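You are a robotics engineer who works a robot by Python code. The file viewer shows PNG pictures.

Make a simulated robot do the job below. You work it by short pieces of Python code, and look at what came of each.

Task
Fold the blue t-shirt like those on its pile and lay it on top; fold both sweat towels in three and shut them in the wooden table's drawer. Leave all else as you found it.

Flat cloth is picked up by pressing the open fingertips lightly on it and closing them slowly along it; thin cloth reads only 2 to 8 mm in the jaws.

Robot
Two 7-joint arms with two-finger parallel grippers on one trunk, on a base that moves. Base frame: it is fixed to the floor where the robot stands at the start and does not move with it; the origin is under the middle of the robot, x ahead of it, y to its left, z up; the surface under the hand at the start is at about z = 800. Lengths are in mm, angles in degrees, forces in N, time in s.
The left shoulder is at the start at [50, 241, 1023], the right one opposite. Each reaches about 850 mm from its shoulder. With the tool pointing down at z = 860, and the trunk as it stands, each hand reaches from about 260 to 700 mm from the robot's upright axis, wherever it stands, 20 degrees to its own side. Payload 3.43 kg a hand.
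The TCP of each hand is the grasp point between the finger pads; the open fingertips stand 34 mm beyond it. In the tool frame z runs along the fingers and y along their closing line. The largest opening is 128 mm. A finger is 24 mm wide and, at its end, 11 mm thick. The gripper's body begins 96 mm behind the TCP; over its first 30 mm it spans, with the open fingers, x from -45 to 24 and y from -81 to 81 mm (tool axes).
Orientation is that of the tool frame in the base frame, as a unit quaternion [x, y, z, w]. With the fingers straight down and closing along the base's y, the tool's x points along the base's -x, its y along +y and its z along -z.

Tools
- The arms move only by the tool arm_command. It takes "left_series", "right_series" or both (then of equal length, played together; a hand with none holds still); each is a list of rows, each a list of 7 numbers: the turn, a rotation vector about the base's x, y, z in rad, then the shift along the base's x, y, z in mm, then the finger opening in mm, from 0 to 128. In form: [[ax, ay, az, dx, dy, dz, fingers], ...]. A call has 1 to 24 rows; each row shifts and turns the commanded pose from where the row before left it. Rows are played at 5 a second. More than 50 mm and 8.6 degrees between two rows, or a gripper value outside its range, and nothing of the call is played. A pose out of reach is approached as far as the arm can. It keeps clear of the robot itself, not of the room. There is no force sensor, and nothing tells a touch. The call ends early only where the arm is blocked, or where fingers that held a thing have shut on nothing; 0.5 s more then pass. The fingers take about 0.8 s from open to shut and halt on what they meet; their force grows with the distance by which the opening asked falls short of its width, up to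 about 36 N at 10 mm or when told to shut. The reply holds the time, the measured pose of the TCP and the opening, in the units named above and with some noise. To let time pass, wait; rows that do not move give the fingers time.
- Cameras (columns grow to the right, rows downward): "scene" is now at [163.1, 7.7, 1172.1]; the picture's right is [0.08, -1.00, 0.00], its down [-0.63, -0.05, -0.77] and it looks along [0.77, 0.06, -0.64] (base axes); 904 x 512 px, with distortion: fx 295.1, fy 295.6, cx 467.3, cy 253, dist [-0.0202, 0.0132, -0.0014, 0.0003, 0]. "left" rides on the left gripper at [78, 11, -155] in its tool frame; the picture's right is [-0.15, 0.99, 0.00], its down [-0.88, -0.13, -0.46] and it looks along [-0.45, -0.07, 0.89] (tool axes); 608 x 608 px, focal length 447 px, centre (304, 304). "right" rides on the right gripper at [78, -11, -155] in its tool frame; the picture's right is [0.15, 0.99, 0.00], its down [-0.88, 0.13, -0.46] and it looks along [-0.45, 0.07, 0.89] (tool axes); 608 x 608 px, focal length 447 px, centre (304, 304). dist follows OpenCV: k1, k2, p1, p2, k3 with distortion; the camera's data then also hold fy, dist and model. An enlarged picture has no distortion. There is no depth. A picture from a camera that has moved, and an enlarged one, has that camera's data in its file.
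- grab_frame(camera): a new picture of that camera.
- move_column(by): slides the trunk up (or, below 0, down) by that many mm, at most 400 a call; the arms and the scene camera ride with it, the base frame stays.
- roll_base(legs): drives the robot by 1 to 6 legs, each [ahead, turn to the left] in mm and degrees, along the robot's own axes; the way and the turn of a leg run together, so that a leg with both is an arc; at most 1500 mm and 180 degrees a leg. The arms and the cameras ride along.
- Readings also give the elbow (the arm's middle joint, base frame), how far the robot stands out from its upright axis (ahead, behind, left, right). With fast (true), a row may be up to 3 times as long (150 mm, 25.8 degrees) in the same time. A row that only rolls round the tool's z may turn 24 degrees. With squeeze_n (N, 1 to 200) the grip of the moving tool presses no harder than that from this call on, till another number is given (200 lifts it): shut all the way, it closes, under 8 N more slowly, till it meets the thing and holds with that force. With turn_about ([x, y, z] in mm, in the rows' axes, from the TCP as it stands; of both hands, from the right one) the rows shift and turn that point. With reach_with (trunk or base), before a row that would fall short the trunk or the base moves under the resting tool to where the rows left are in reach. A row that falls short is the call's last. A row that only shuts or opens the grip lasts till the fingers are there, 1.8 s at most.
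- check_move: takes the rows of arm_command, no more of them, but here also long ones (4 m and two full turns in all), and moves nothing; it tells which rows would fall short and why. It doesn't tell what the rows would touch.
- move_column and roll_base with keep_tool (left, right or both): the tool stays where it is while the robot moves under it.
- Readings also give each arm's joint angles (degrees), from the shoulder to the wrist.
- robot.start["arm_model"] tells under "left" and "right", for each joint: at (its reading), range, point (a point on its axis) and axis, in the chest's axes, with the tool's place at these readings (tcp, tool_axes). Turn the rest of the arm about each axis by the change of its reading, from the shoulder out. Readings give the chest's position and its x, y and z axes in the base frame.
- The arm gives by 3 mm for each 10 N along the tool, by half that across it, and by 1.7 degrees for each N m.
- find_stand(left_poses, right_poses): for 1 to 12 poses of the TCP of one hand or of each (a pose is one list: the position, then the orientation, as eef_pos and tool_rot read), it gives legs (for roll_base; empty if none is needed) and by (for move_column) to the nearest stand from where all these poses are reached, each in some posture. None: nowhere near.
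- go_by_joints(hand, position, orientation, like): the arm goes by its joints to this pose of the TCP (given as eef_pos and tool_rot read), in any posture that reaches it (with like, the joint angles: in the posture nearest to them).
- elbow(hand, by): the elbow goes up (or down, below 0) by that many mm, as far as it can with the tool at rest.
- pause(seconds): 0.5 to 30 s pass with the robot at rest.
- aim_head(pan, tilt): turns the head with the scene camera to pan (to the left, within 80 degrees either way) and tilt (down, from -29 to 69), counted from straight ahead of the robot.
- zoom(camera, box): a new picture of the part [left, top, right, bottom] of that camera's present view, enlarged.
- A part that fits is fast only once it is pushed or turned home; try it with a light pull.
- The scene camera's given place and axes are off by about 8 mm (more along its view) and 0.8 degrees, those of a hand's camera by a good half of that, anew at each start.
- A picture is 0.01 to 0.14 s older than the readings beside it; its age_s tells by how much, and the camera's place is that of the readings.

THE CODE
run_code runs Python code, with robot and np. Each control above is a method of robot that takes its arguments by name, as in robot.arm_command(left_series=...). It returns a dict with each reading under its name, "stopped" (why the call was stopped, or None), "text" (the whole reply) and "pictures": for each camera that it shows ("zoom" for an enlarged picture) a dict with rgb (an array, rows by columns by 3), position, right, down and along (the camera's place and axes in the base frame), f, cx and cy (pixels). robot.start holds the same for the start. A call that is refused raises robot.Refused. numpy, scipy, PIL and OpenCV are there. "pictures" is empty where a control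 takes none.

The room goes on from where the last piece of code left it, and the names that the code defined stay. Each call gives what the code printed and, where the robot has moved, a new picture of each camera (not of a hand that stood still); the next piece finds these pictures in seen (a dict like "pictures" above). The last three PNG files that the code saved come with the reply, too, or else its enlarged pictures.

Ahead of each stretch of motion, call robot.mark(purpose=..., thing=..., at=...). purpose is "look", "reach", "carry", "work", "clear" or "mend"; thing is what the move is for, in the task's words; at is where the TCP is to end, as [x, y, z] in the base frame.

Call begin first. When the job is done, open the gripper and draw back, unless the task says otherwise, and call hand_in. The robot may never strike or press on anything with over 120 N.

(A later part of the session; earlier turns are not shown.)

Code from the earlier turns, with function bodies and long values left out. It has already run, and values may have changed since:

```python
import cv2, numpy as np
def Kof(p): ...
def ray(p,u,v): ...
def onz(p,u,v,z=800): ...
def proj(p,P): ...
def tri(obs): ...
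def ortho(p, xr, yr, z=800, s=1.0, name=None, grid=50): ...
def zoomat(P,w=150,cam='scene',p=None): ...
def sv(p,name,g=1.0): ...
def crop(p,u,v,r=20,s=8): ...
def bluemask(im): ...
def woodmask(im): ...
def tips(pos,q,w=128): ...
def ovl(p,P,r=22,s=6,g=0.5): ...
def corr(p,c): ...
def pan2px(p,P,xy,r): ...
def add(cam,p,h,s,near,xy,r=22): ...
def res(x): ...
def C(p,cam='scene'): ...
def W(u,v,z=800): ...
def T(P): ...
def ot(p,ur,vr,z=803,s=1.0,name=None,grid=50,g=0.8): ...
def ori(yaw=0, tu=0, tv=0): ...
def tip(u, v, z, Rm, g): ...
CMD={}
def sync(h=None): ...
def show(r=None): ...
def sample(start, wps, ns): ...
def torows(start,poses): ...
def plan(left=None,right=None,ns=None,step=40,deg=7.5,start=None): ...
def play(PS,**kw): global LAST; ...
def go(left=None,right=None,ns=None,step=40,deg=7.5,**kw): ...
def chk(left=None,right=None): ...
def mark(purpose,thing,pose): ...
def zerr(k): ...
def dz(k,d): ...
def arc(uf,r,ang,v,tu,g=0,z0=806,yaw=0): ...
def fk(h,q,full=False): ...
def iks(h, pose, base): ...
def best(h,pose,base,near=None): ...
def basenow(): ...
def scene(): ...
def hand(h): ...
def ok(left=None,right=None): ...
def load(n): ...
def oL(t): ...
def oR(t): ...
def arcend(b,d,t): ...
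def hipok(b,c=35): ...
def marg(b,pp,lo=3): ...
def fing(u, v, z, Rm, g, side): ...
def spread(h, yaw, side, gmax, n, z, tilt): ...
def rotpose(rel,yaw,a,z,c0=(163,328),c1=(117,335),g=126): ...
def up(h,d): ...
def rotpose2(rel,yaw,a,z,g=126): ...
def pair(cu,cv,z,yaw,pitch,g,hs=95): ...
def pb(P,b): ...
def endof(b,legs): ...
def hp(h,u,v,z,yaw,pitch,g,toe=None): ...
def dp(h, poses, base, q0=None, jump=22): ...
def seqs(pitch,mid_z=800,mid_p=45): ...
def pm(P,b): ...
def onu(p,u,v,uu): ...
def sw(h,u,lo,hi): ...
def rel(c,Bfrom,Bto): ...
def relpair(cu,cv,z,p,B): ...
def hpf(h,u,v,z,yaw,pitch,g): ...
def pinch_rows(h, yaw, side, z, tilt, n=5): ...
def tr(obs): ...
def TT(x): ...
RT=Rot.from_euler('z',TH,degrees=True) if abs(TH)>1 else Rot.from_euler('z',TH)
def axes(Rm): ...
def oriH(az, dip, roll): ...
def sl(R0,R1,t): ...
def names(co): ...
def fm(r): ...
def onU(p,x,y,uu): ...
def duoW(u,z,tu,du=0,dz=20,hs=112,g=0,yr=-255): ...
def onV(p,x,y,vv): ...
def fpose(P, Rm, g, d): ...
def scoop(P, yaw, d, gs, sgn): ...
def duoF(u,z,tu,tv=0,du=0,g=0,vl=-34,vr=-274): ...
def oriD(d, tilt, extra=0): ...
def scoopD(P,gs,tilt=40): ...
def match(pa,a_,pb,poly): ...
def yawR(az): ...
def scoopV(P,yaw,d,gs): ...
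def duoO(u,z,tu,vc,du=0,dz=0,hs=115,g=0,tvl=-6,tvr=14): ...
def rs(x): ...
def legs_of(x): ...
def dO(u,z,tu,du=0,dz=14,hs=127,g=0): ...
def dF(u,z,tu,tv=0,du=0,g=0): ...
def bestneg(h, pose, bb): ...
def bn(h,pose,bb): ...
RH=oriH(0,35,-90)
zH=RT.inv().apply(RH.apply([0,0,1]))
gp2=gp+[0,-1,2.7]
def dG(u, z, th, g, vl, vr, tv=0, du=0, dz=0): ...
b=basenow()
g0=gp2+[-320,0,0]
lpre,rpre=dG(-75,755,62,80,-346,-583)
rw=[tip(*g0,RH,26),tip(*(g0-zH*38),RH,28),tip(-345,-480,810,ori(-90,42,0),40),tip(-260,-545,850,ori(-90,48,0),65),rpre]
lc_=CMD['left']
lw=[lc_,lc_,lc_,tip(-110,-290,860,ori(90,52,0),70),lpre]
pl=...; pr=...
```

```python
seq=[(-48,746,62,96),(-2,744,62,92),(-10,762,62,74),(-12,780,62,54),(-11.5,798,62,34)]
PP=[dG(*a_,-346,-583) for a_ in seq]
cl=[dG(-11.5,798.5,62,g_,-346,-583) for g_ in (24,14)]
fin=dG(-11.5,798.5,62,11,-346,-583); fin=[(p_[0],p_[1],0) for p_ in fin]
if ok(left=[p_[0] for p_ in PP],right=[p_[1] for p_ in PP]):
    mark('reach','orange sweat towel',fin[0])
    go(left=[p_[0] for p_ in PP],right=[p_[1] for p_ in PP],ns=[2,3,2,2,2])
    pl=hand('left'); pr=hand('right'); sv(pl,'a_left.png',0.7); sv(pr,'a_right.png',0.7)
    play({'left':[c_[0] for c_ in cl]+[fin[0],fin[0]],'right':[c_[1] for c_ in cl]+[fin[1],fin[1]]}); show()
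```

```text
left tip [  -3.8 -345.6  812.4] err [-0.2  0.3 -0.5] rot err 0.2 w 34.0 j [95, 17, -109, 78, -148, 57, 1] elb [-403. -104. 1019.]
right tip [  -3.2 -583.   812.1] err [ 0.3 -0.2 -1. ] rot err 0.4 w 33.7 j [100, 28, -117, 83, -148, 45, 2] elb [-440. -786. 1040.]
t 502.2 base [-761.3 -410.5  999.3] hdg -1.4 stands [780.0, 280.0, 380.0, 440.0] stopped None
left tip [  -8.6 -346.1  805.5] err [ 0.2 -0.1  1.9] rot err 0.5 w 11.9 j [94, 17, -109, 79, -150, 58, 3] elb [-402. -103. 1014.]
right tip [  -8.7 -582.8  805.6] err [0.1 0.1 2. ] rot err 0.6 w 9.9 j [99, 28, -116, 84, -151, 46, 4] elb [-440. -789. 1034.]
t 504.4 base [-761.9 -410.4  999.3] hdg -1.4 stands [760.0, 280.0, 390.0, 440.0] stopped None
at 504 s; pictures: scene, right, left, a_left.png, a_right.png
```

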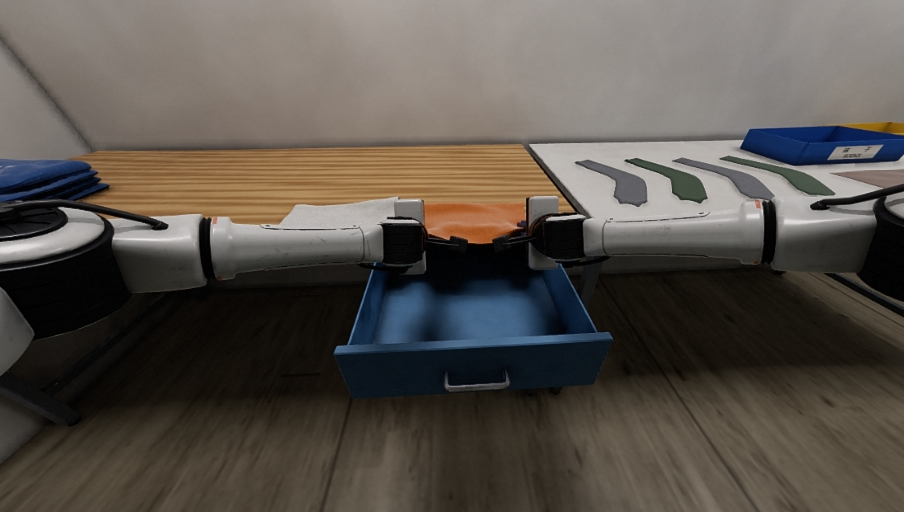

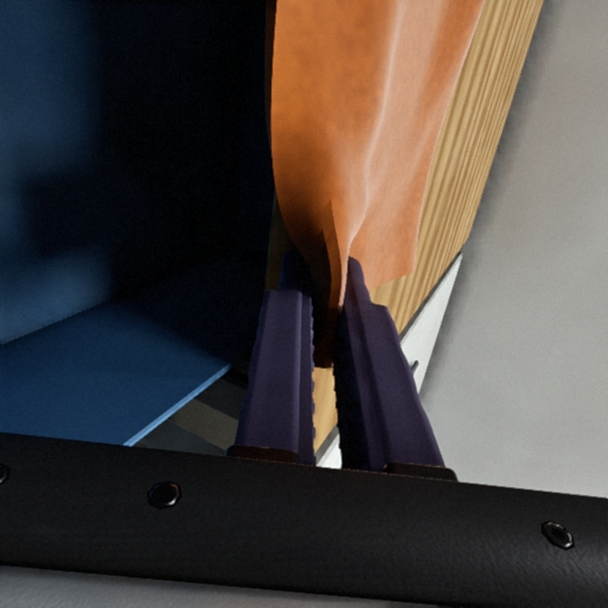

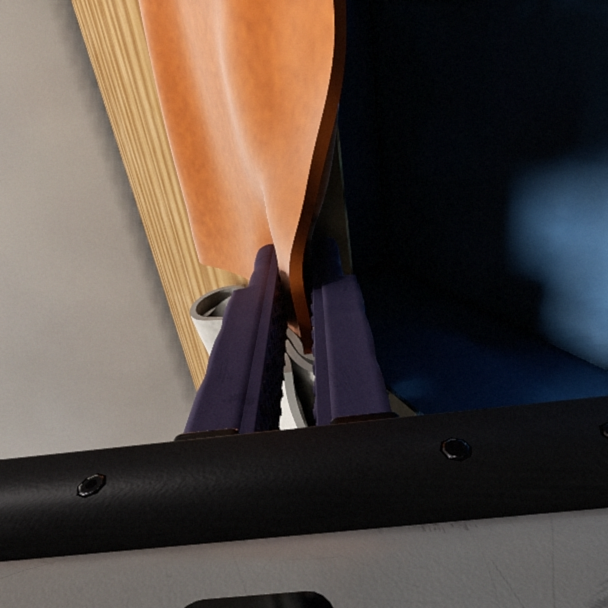

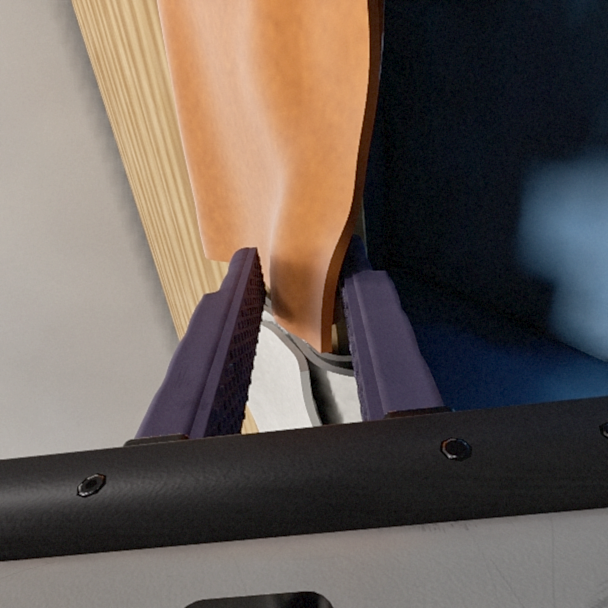

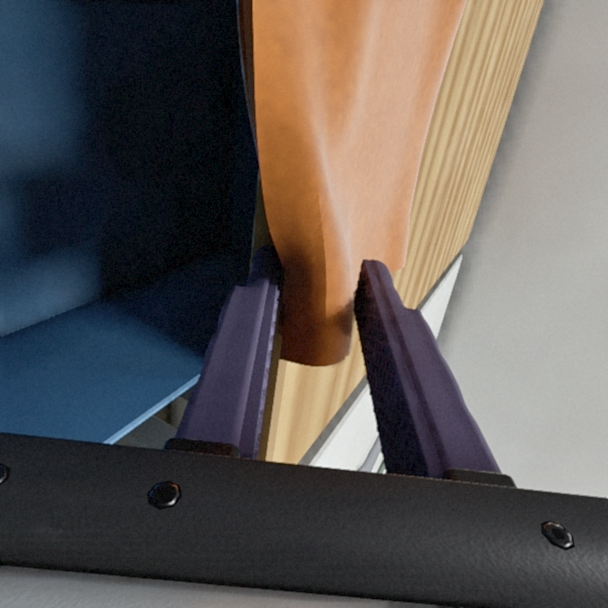

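```python
def dC(u,z,th,vc,hs=118,g=0,tv=0,du=0,dz=0):
    return tip(u,vc+hs,z,ori(90,th,-tv),g),tip(u+du,vc-hs,z+dz,ori(-90,th,tv),g)
wp=[dC(-14,830,60,-464.5),dC(-20,890,48,-463),dC(-48,950,35,-460)]
if ok(left=[w[0] for w in wp],right=[w[1] for w in wp]):
    mark('carry','orange sweat towel',dC(-165,670,15,-458)[0])
    go(left=[w[0] for w in wp],right=[w[1] for w in wp],ns=[2,3,4])
    ps=scene(); z1=C(zoomat(W(-45,-460,880),220),'scene'); sv(z1,'a_z1.png',0.7)
```

```text
left tip [ -47.7 -341.3  950.1] err [0.3 0.5 0. ] rot err 0.3 w 8.9 j [111, 11, -95, 56, -98, 77, -42] elb [-416. -140. 1109.]
right tip [ -47.4 -577.6  949.5] err [ 0.6  0.2 -0.6] rot err 0.3 w 9.2 j [117, 20, -107, 60, -86, 68, -50] elb [-449. -745. 1129.]
t 507.3 base [-761.2 -410.5  999.9] hdg -1.4 stands [730.0, 280.0, 340.0, 400.0] stopped None
at 508 s; pictures: scene, right, left, a_z1.png
```

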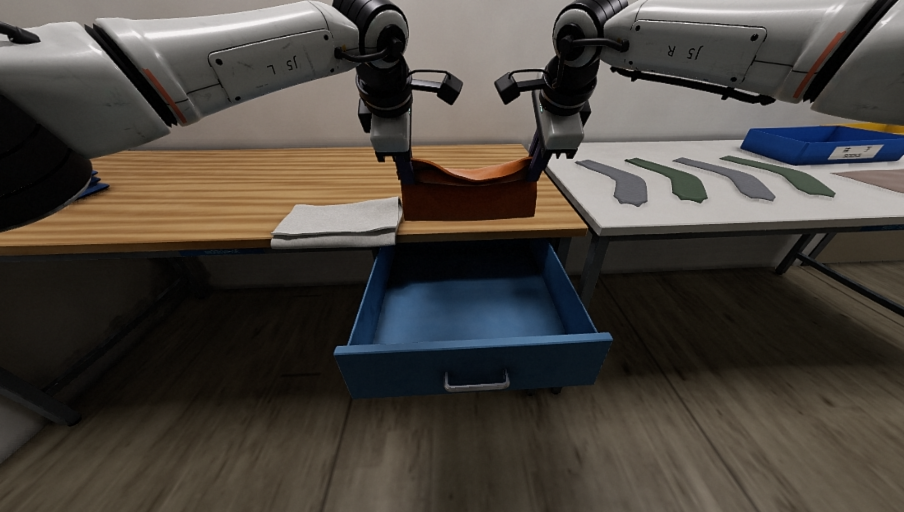

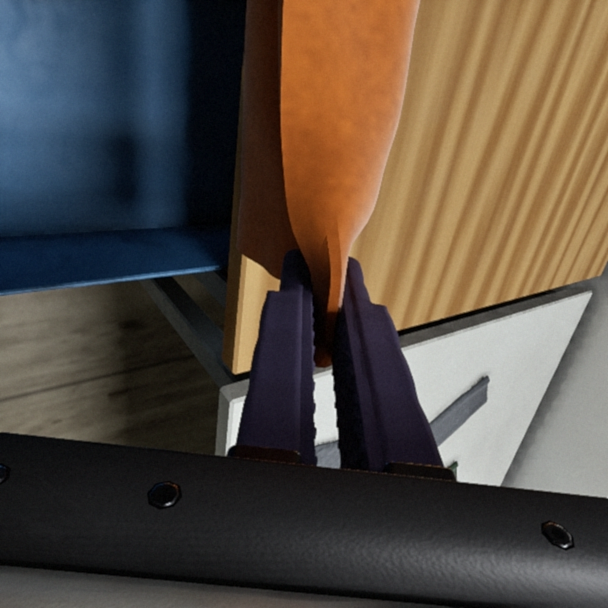

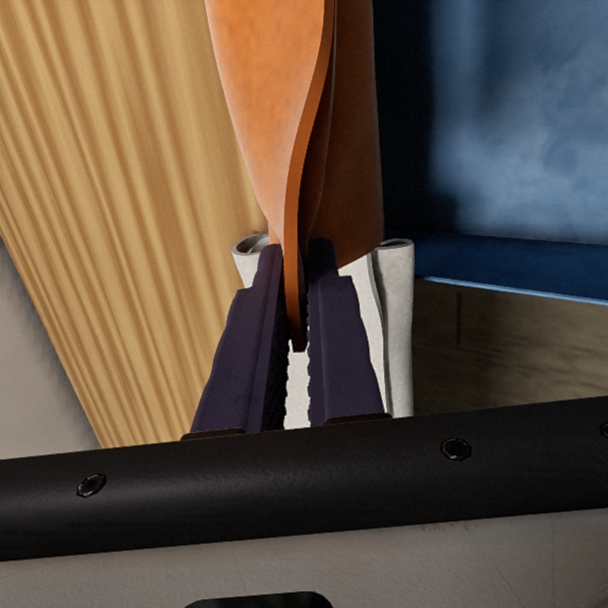

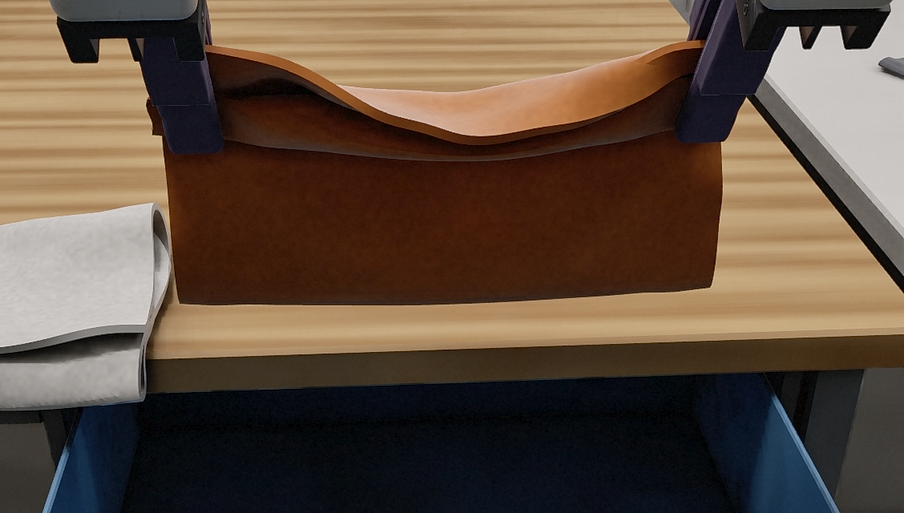

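```python
VD=-455
wp=[dC(-64,900,33,VD-3,120),dC(-58,805,30,VD,120),dC(-62,772,28,VD,120),dC(-95,735,25,VD,120),dC(-140,698,20,VD,120),dC(-170,672,16,VD,120)]
if ok(left=[w[0] for w in wp],right=[w[1] for w in wp]):
    go(left=[w[0] for w in wp],right=[w[1] for w in wp],ns=[3,4,2,3,3,3])
    ps=scene(); pl=hand('left'); pr=hand('right')
    ot(ps,(-330,60),(-700,-200),660,1.6,'a_top.png')
```

```text
left tip [-170.1 -334.3  671.9] err [-0.1  0.9 -0.1] rot err 0.3 w 8.9 j [91, 20, -104, 80, -101, 69, -25] elb [-406.  -88. 1000.]
right tip [-169.7 -574.7  671.8] err [ 0.2  0.1 -0.3] rot err 0.4 w 9.2 j [100, 26, -118, 83, -92, 58, -32] elb [-437. -781. 1039.]
t 512.7 base [-761.3 -410.5  999.6] hdg -1.4 stands [620.0, 280.0, 400.0, 440.0] stopped None
at 513 s; pictures: scene, right, left, a_top.png
```

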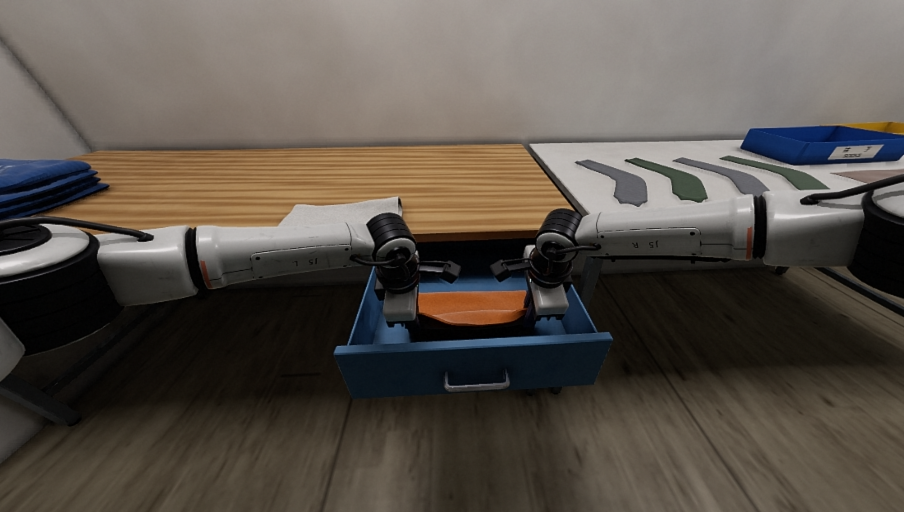

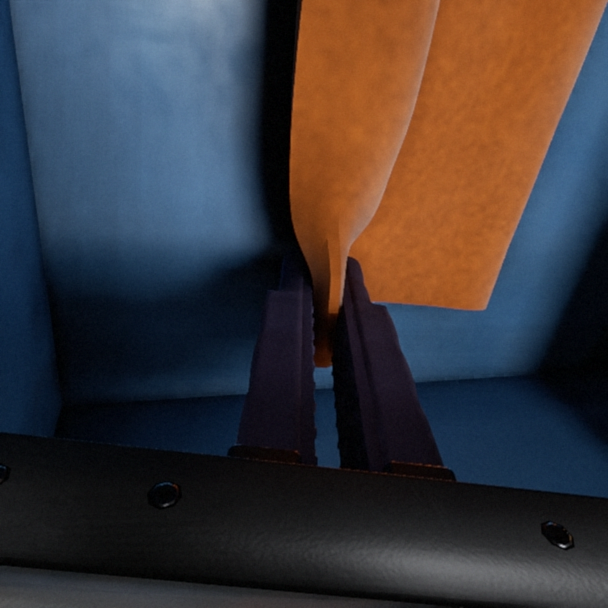

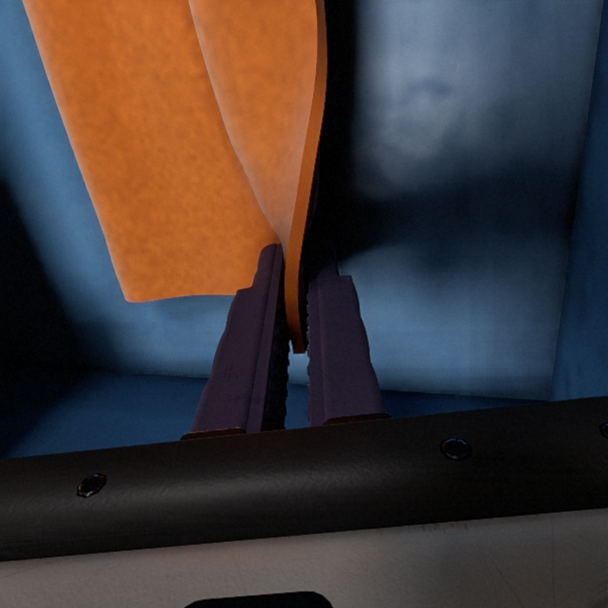

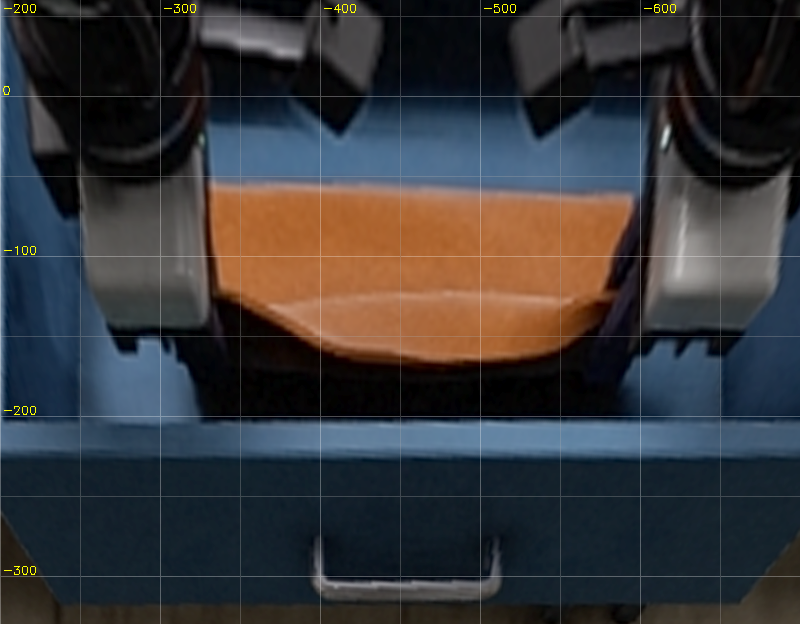

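```python
print(T(onz(pr,62,405,647)),T(onz(pl,553,397,647)),T(onz(pr,485,309,660)),T(onz(pl,127,300,660)))
def dU(u,z,th,g,vc,hs=120):
    # upper (table-side) fingertip's pad at (u,z)
    return fpose([u,vc+hs,z],ori(90,th,0),g,[1,0,1]),fpose([u,vc-hs,z],ori(-90,th,0),g,[1,0,1])
wp=[dU(-166,674,14,34,VD),dU(-182,674,10,38,VD),dU(-196,680,7,40,VD),dU(-190,740,7,40,VD),dU(-165,830,15,45,VD)]
def clear_front(pose):
    # smallest u of the robot-side finger below z=772
    p,Rm,g=pose; M=(RT.inv()*Rm).as_matrix(); c=T(p); y=M[:,1] if M[0,1]<0 else -M[:,1]
    us=[ (c+M[:,2]*(34-s)+y*(g/2+(11 if s<20 else 24)))[0] for s in range(0,131,5) if (c+M[:,2]*(34-s)+y*(g/2+24))[2]<772]
    body=c+M[:,2]*(-96)+y*81
    return (round(min(us)) if us else None, np.round(body[[0,2]]).tolist())
for w in wp: print(clear_front(w[0]))
```

```text
[-283.9 -658.2  647. ] [-285.2 -248.2  647. ] [ -64.7 -599.2  660. ] [ -58.7 -310.8  660. ]
(-250, [-293.0, 776.0])
(-262, [-303.0, 785.0])
(-272, [-312.0, 797.0])
(-258, [-306.0, 857.0])
(None, [-299.0, 929.0])
at 513 s; pictures: none, as the robot has not moved
```

```python
wp=[dU(-167,675,11,32,VD),dU(-182,675,9,36,VD),dU(-196,680,6,38,VD),dU(-190,740,7,40,VD),dU(-165,840,18,50,VD)]
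if ok(left=[w[0] for w in wp],right=[w[1] for w in wp]):
    mark('clear','orange sweat towel',wp[-1][0])
    go(left=[w[0] for w in wp],right=[w[1] for w in wp],ns=[3,2,2,3,3])
    ps=scene(); pl=hand('left'); pr=hand('right')
    ot(pl,(-300,20),(-680,-220),660,1.8,'a_topl.png'); ot(pr,(-300,20),(-680,-220),660,1.8,'a_topr.png')
```

```text
left tip [-188.3 -333.8  831.6] err [ 0.7  1.2 -0.6] rot err 0.4 w 50.2 j [105, 23, -96, 86, -92, 84, -26] elb [-420.  -74. 1076.]
right tip [-188.  -575.7  831.9] err [ 0.8 -0.8 -0.3] rot err 0.2 w 50.2 j [116, 31, -110, 90, -83, 73, -35] elb [-469. -802. 1113.]
t 515.9 base [-760.9 -410.6 1000.3] hdg -1.4 stands [610.0, 280.0, 410.0, 460.0] stopped None
at 516 s; pictures: scene, right, left, a_topl.png, a_topr.png
```

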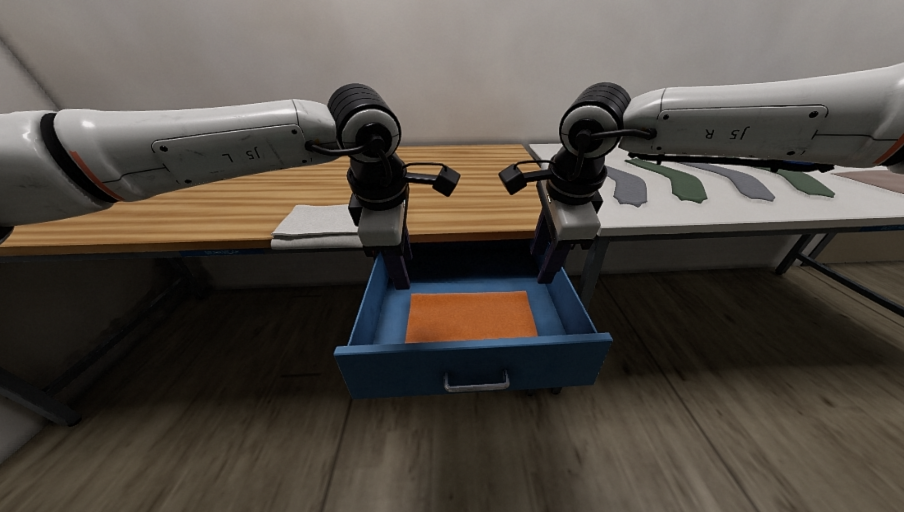

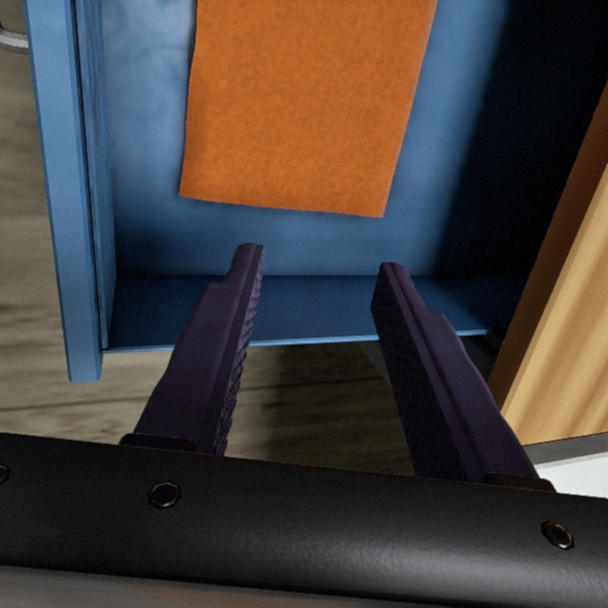

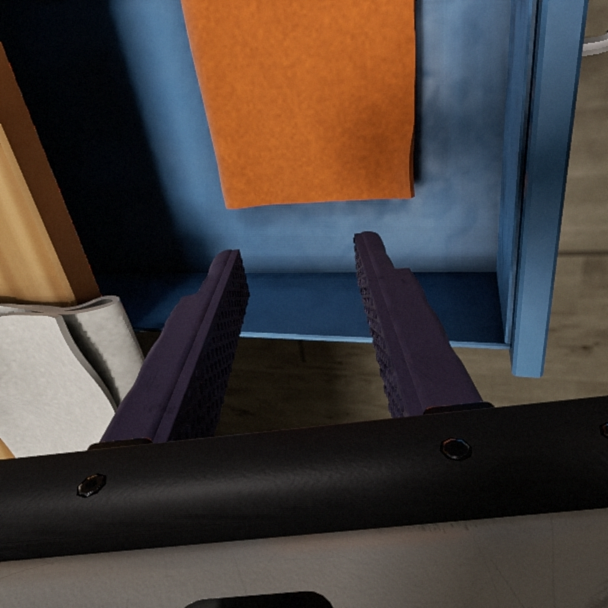

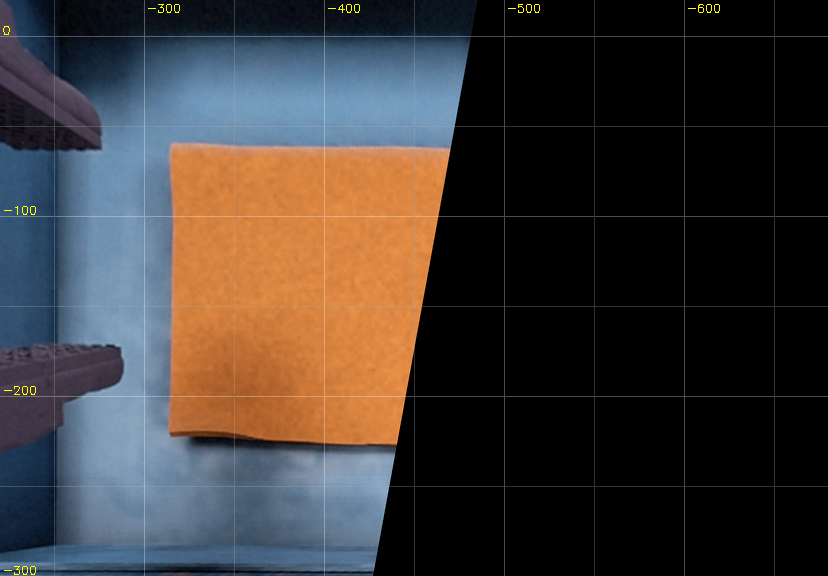

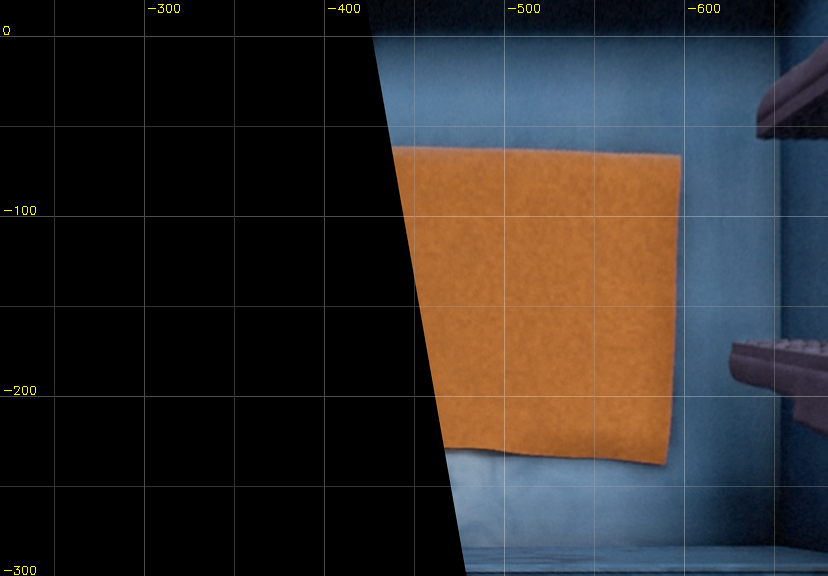

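```python
b=basenow()
for d_,t_ in ((90,8),(100,14),(120,10),(70,14)):
    bb=arcend(b,d_,t_); print(d_,t_,np.round(bb))
    for nm,pp in (('pre',dG(-70,760,58,70,-35,-272)),('in',dG(-2,757,58,64,-35,-272)),('lift',dC(-40,955,35,-153)),('over',dC(-64,950,33,-455)),('touch',dC(-58,800,30,-455)),('lay',dC(-165,690,15,-455))):
        a1,a2=bn('left',pp[0],bb),bn('right',pp[1],bb)
        print('   ',nm,a1 and (a1[0],a1[2]),a2 and (a2[0],a2[2]))
```

```text
90 8 [-671. -406. 1000.    7.]
    pre (19, 396) (19, 488)
    in (24, 459) (17, 534)
    lift (44, 503) (13, 571)
    over (34, 504) (37, 427)
    touch (35, 490) (40, 408)
    lay (38, 453) (31, 368)
100 14 [-662. -401. 1000.   13.]
    pre (19, 409) (25, 456)
    in (25, 473) (25, 500)
    lift (45, 516) (25, 538)
    over (26, 520) (32, 395)
    touch (26, 508) (32, 372)
    lay (30, 470) (23, 333)
120 10 [-641. -403. 1000.    9.]
    pre (18, 375) (21, 460)
    in (21, 438) (21, 503)
    lift (44, 483) (20, 541)
    over (34, 487) (35, 392)
    touch (34, 472) (31, 369)
    lay (37, 435) (22, 330)
70 14 [-691. -404. 1000.   13.]
    pre (22, 438) (25, 477)
    in (30, 502) (24, 523)
    lift (46, 544) (22, 561)
    over (22, 546) (34, 422)
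    touch (23, 534) (39, 402)
    lay (28, 497) (29, 363)
at 516 s; pictures: none, as the robot has not moved
```

```python
lpre,rpre=dG(-72,764,58,70,-35,-271)
mark('reach','white sweat towel',lpre)
LAST=robot.roll_base(legs=[[80,13]]); sync(); show()
lm=tip(-105,-110,830,sl(CMD['left'][1],lpre[1],0.6),62); rm=tip(-85,-345,830,sl(CMD['right'][1],rpre[1],0.6),62)
if ok(left=[lm,lpre],right=[rm,rpre]):
    go(left=[lm,lpre],right=[rm,rpre])
    ps=scene(); pr=hand('right'); pl=hand('left')
```

```text
left tip [-140.5 -201.4  831.4] err [0. 0. 0.] rot err 0.0 w 50.2 j [105, 23, -95, 86, -92, 84, -26] elb [-425.    1. 1076.]
right tip [ -86.1 -436.7  831.7] err [0. 0. 0.] rot err 0.0 w 50.2 j [116, 31, -110, 90, -83, 73, -34] elb [-309. -720. 1113.]
t 517.3 base [-681.3 -403.6 1000.4] hdg 11.5 stands [610.0, 280.0, 410.0, 460.0] stopped None
left tip [-53.  -36.1 794.7] err [ 0.5 -1.2  1. ] rot err 0.2 w 70.0 j [90, 54, -101, 100, -144, 39, -25] elb [-534.  117.  997.]
right tip [ -53.1 -270.9  794. ] err [0.4 0.1 0.3] rot err 0.1 w 70.3 j [107, -4, -122, 86, -129, 74, 26] elb [-300. -533. 1082.]
t 519.9 base [-681.  -403.8 1001.1] hdg 11.6 stands [720.0, 280.0, 550.0, 300.0] stopped None
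at 520 s; pictures: scene, right, left
```

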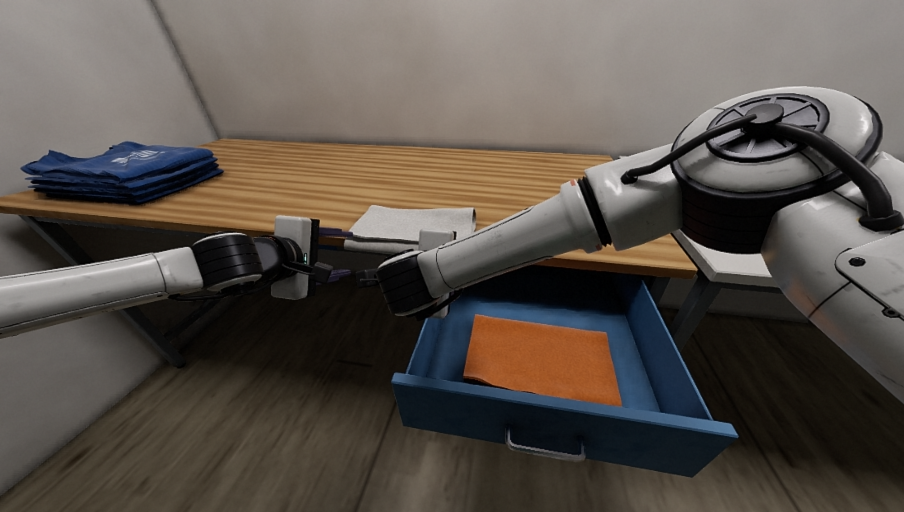

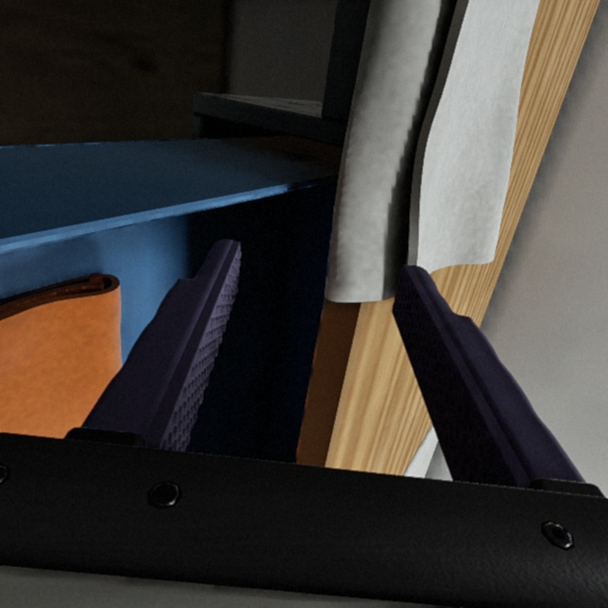

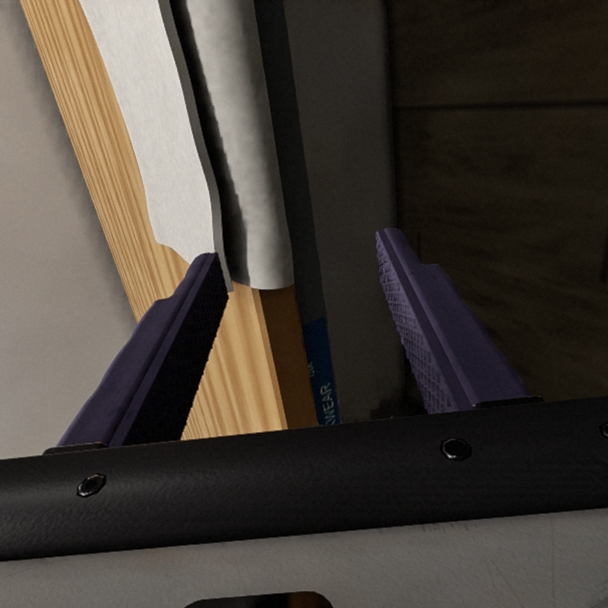

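```python
print('L edge',onV(pl,230,292,-15),'crease',onV(pl,290,288,-17),onV(pl,262,289,-17),'far',onV(pl,156,241,-14))
print('R edge',onV(pr,414,268,-285),'crease',onV(pr,329,300,-291),onV(pr,365,302,-291),'far',onV(pr,493,263,-285))
z2=C(zoomat(W(40,-150,810),230),'scene'); sv(z2,'a_z2.png',0.8)
z3=C(zoomat(W(-150,-450,660),220),'scene'); sv(z3,'a_z3.png',0.7)
```

```text
L edge [ -8.6 -15.  813.6] crease [-34.2 -17.  790.5] [-23.5 -17.  801.3] far [130.5 -14.  817.2]
R edge [  30.  -285.   811.6] crease [ -35.3 -291.   791.6] [ -22.8 -291.   805.8] far [  85.8 -285.   846.4]
at 520 s; pictures: a_z2.png, a_z3.png
```

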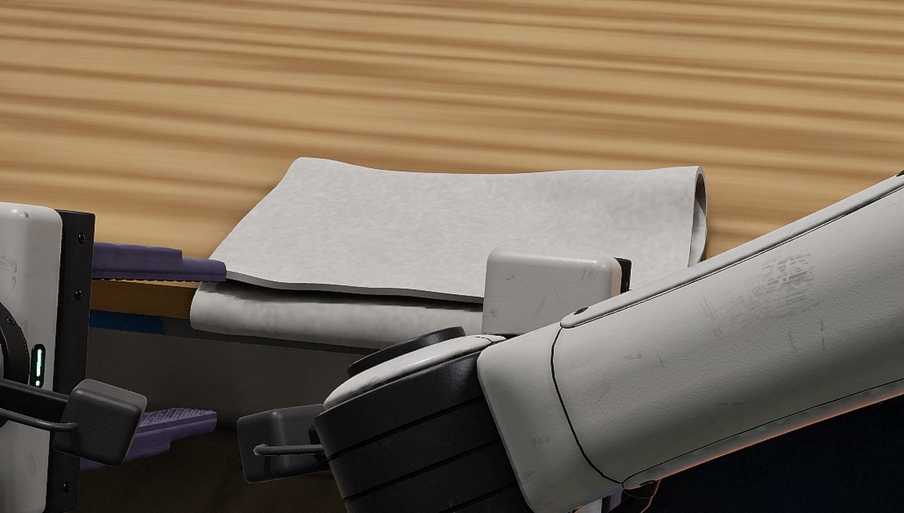

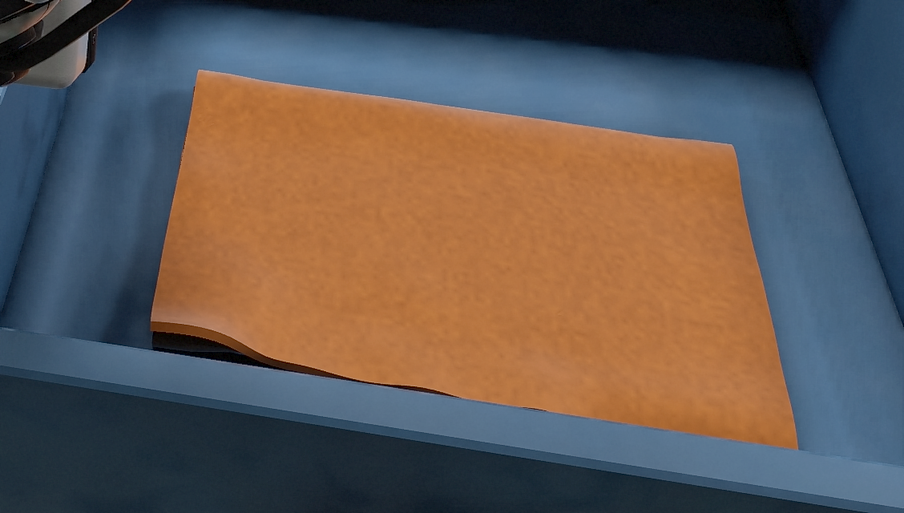

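```python
def dW(u,z,th,g,du=0):
    return fpose([u,-35,z],ori(90,th,0),g,[1,0,1]),fpose([u+du,-271,z],ori(-90,th,0),g,[1,0,1])
wp=[dW(-8,832,58,76),dW(22,826,58,76,3),dW(22,810,58,70,3)]
if ok(left=[w[0] for w in wp],right=[w[1] for w in wp]):
    mark('reach','white sweat towel',wp[-1][0])
    go(left=[w[0] for w in wp],right=[w[1] for w in wp],ns=[2,2,3])
    wp=[dW(9,810,58,58,1),dW(-4,810,58,44)]
    go(left=[w[0] for w in wp],right=[w[1] for w in wp],ns=[2,2])
    ps=scene(); pr=hand('right'); pl=hand('left')
```

```text
left tip [  3.4 -35.8 781. ] err [-0.1 -0.9  0.7] rot err 0.1 w 70.3 j [89, 44, -102, 85, -140, 33, -29] elb [-491.   88.  992.]
right tip [   6.8 -270.5  781.2] err [0.2 0.4 0.7] rot err 0.4 w 70.0 j [103, -4, -124, 73, -130, 66, 20] elb [-295. -531. 1057.]
t 522.3 base [-681.3 -403.8 1000.8] hdg 11.6 stands [770.0, 280.0, 510.0, 300.0] stopped None
left tip [-16.2 -36.2 791.5] err [-0.6 -1.1  0. ] rot err 0.3 w 41.9 j [90, 48, -102, 91, -140, 35, -28] elb [-506.  100.  996.]
right tip [ -15.6 -270.7  791.7] err [-0.   0.3  0.2] rot err 0.2 w 42.2 j [105, -4, -123, 78, -130, 70, 22] elb [-297. -534. 1070.]
t 523.5 base [-681.2 -403.8 1000.7] hdg 11.6 stands [740.0, 280.0, 530.0, 300.0] stopped None
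at 524 s; pictures: scene, right, left
```

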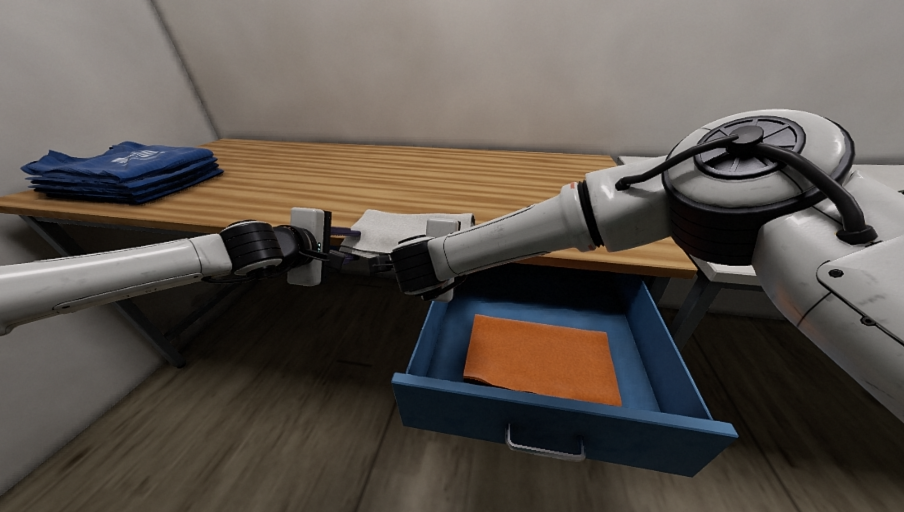

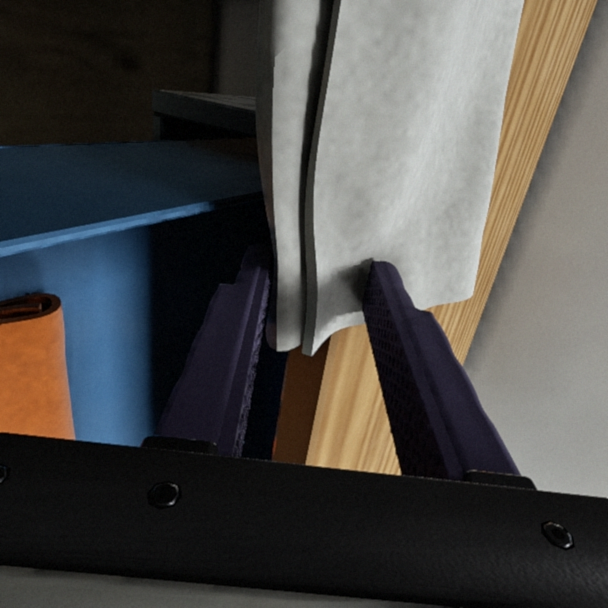

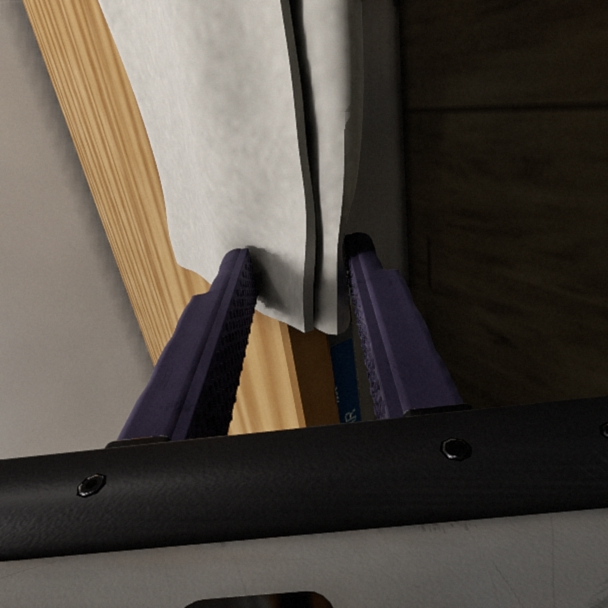

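```python
print(onV(pl,345,333,-17),onV(pl,310,332,-15),onV(pr,272,348,-290),onV(pr,308,355,-288))
seq=[(-16,760,60,76),(-3,755,62,82),(-11,768,62,68),(-12,784,62,50),(-11.5,798,62,34)]
PP=[dG(*a_,-35,-271) for a_ in seq]
cl=[dG(-11.5,799,62,g_,-35,-271) for g_ in (24,14)]
fin=dG(-11.5,800,62,11,-35,-271); fin=[(p_[0],p_[1],0) for p_ in fin]
up_=dW(-3,824,58,66)
PP=[up_]+PP
print([np.round(T(p_[0][0])).tolist() for p_ in PP])
print(ok(left=[p_[0] for p_ in PP],right=[p_[1] for p_ in PP]))
```

```text
[-52.7 -17.  793.3] [-38.5 -15.  801.7] [ -54.2 -290.   795. ] [ -51.  -288.   809.3]
[[-49.0, -35.0, 814.0], [-26.0, -35.0, 810.0], [-14.0, -35.0, 807.0], [-25.0, -35.0, 814.0], [-30.0, -35.0, 822.0], [-34.0, -35.0, 829.0]]
True
at 524 s; pictures: scene
```

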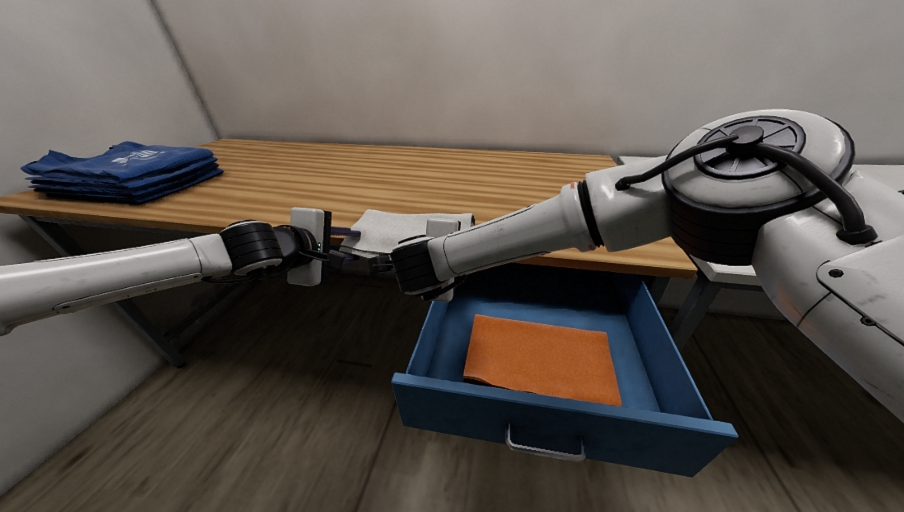

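```python
mark('reach','white sweat towel',fin[0])
go(left=[p_[0] for p_ in PP],right=[p_[1] for p_ in PP],ns=[2,1,2,2,2,2])
play({'left':[c_[0] for c_ in cl]+[fin[0],fin[0]],'right':[c_[1] for c_ in cl]+[fin[1],fin[1]]}); show()
z1=C(robot.zoom(camera='left',box=[180,160,420,400])['pictures']['zoom'],'left'); sv(z1,'a_z1.png',0.6)
z2=C(robot.zoom(camera='right',box=[200,170,440,410])['pictures']['zoom'],'right'); sv(z2,'a_z2.png',0.6)
```

```text
left tip [ -3.5 -35.7 813.4] err [-0.  -0.6  0.3] rot err 0.2 w 34.0 j [90, 48, -101, 90, -145, 34, -25] elb [-505.   99.  996.]
right tip [  -3.3 -271.   813. ] err [ 0.2 -0.1 -0.1] rot err 0.1 w 34.3 j [107, -4, -124, 78, -132, 70, 23] elb [-299. -532. 1077.]
t 527.3 base [-680.9 -403.7  999.5] hdg 11.6 stands [750.0, 280.0, 520.0, 300.0] stopped None
left tip [ -9.2 -36.5 807.2] err [-0.3 -1.5  2.2] rot err 0.4 w 11.2 j [88, 48, -100, 92, -148, 34, -23] elb [-509.  101.  990.]
right tip [  -8.6 -270.8  806.1] err [0.2 0.1 1. ] rot err 0.5 w 11.6 j [106, -4, -125, 79, -133, 71, 25] elb [-299. -531. 1073.]
t 529.6 base [-681.4 -403.8  999.5] hdg 11.6 stands [740.0, 280.0, 530.0, 300.0] stopped None
at 530 s; pictures: scene, right, left, a_z1.png, a_z2.png
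```

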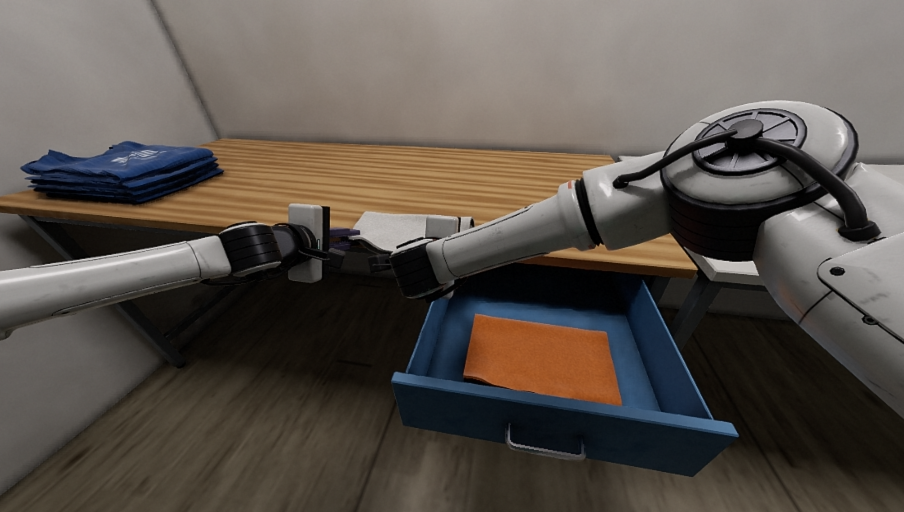

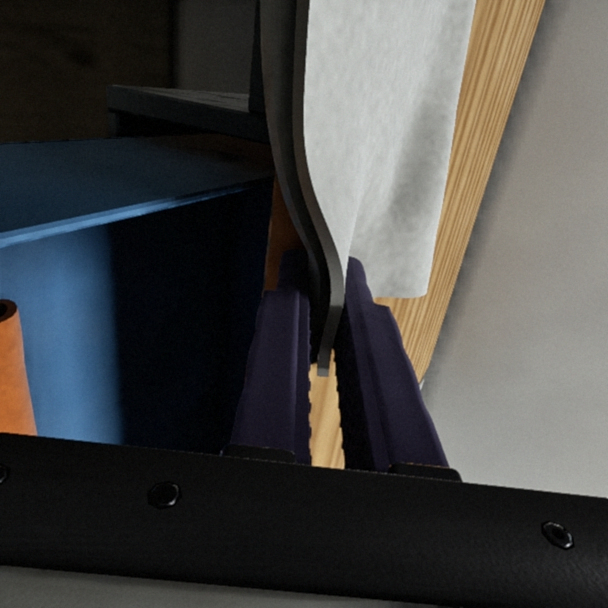

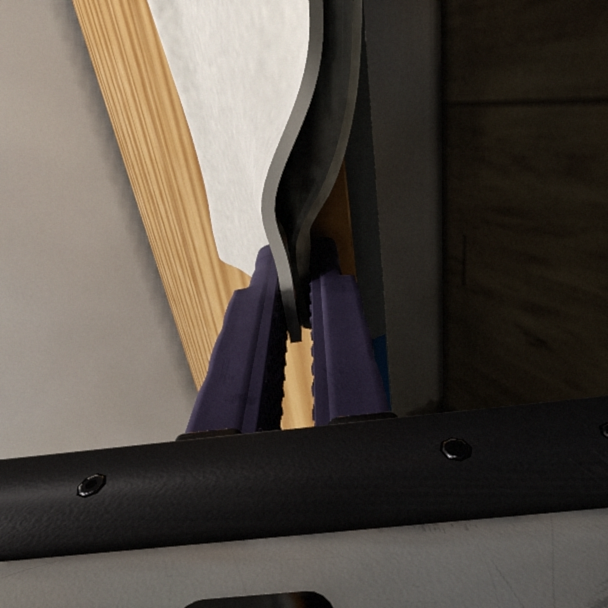

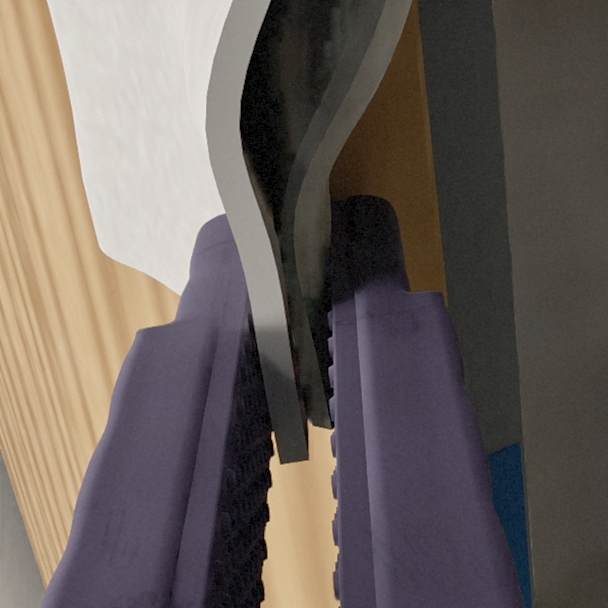

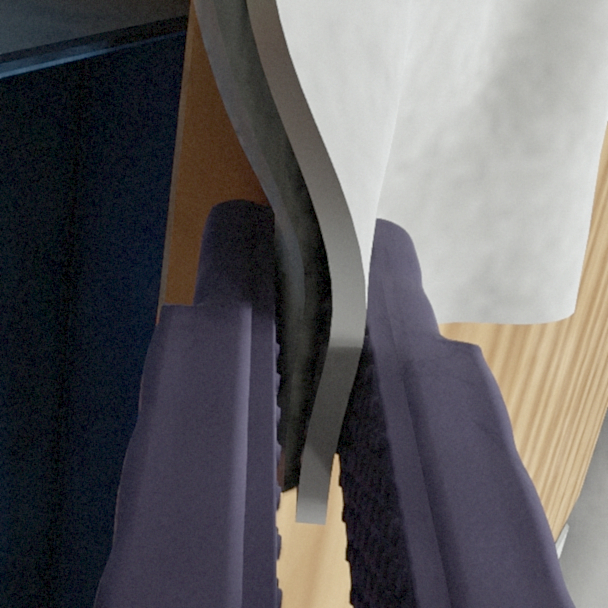

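```python
wp=[dC(-14,830,60,-153),dC(-22,890,48,-156,119),dC(-45,948,37,-200,120),dC(-62,952,34,-370,120),dC(-68,930,33,-452,120)]
if ok(left=[w[0] for w in wp],right=[w[1] for w in wp]):
    mark('carry','white sweat towel',dC(-172,686,15,-455)[0])
    go(left=[w[0] for w in wp],right=[w[1] for w in wp],ns=[2,3,3,5,4])
    ps=scene(); z1=C(zoomat(W(-60,-455,850),220),'scene'); sv(z1,'a_z1.png',0.7)
```

```text
left tip [ -67.3 -333.   930.7] err [ 0.6 -1.1  0.7] rot err 0.3 w 10.6 j [116, 3, -99, 70, -90, 73, -33] elb [-406. -102. 1135.]
right tip [ -67.7 -571.7  930.3] err [0.4 0.1 0.4] rot err 0.4 w 11.2 j [127, 52, -109, 104, -94, 80, -28] elb [-373. -825. 1119.]
t 533.5 base [-681.  -403.7 1000.1] hdg 11.6 stands [630.0, 280.0, 300.0, 540.0] stopped None
at 534 s; pictures: scene, right, left, a_z1.png
```

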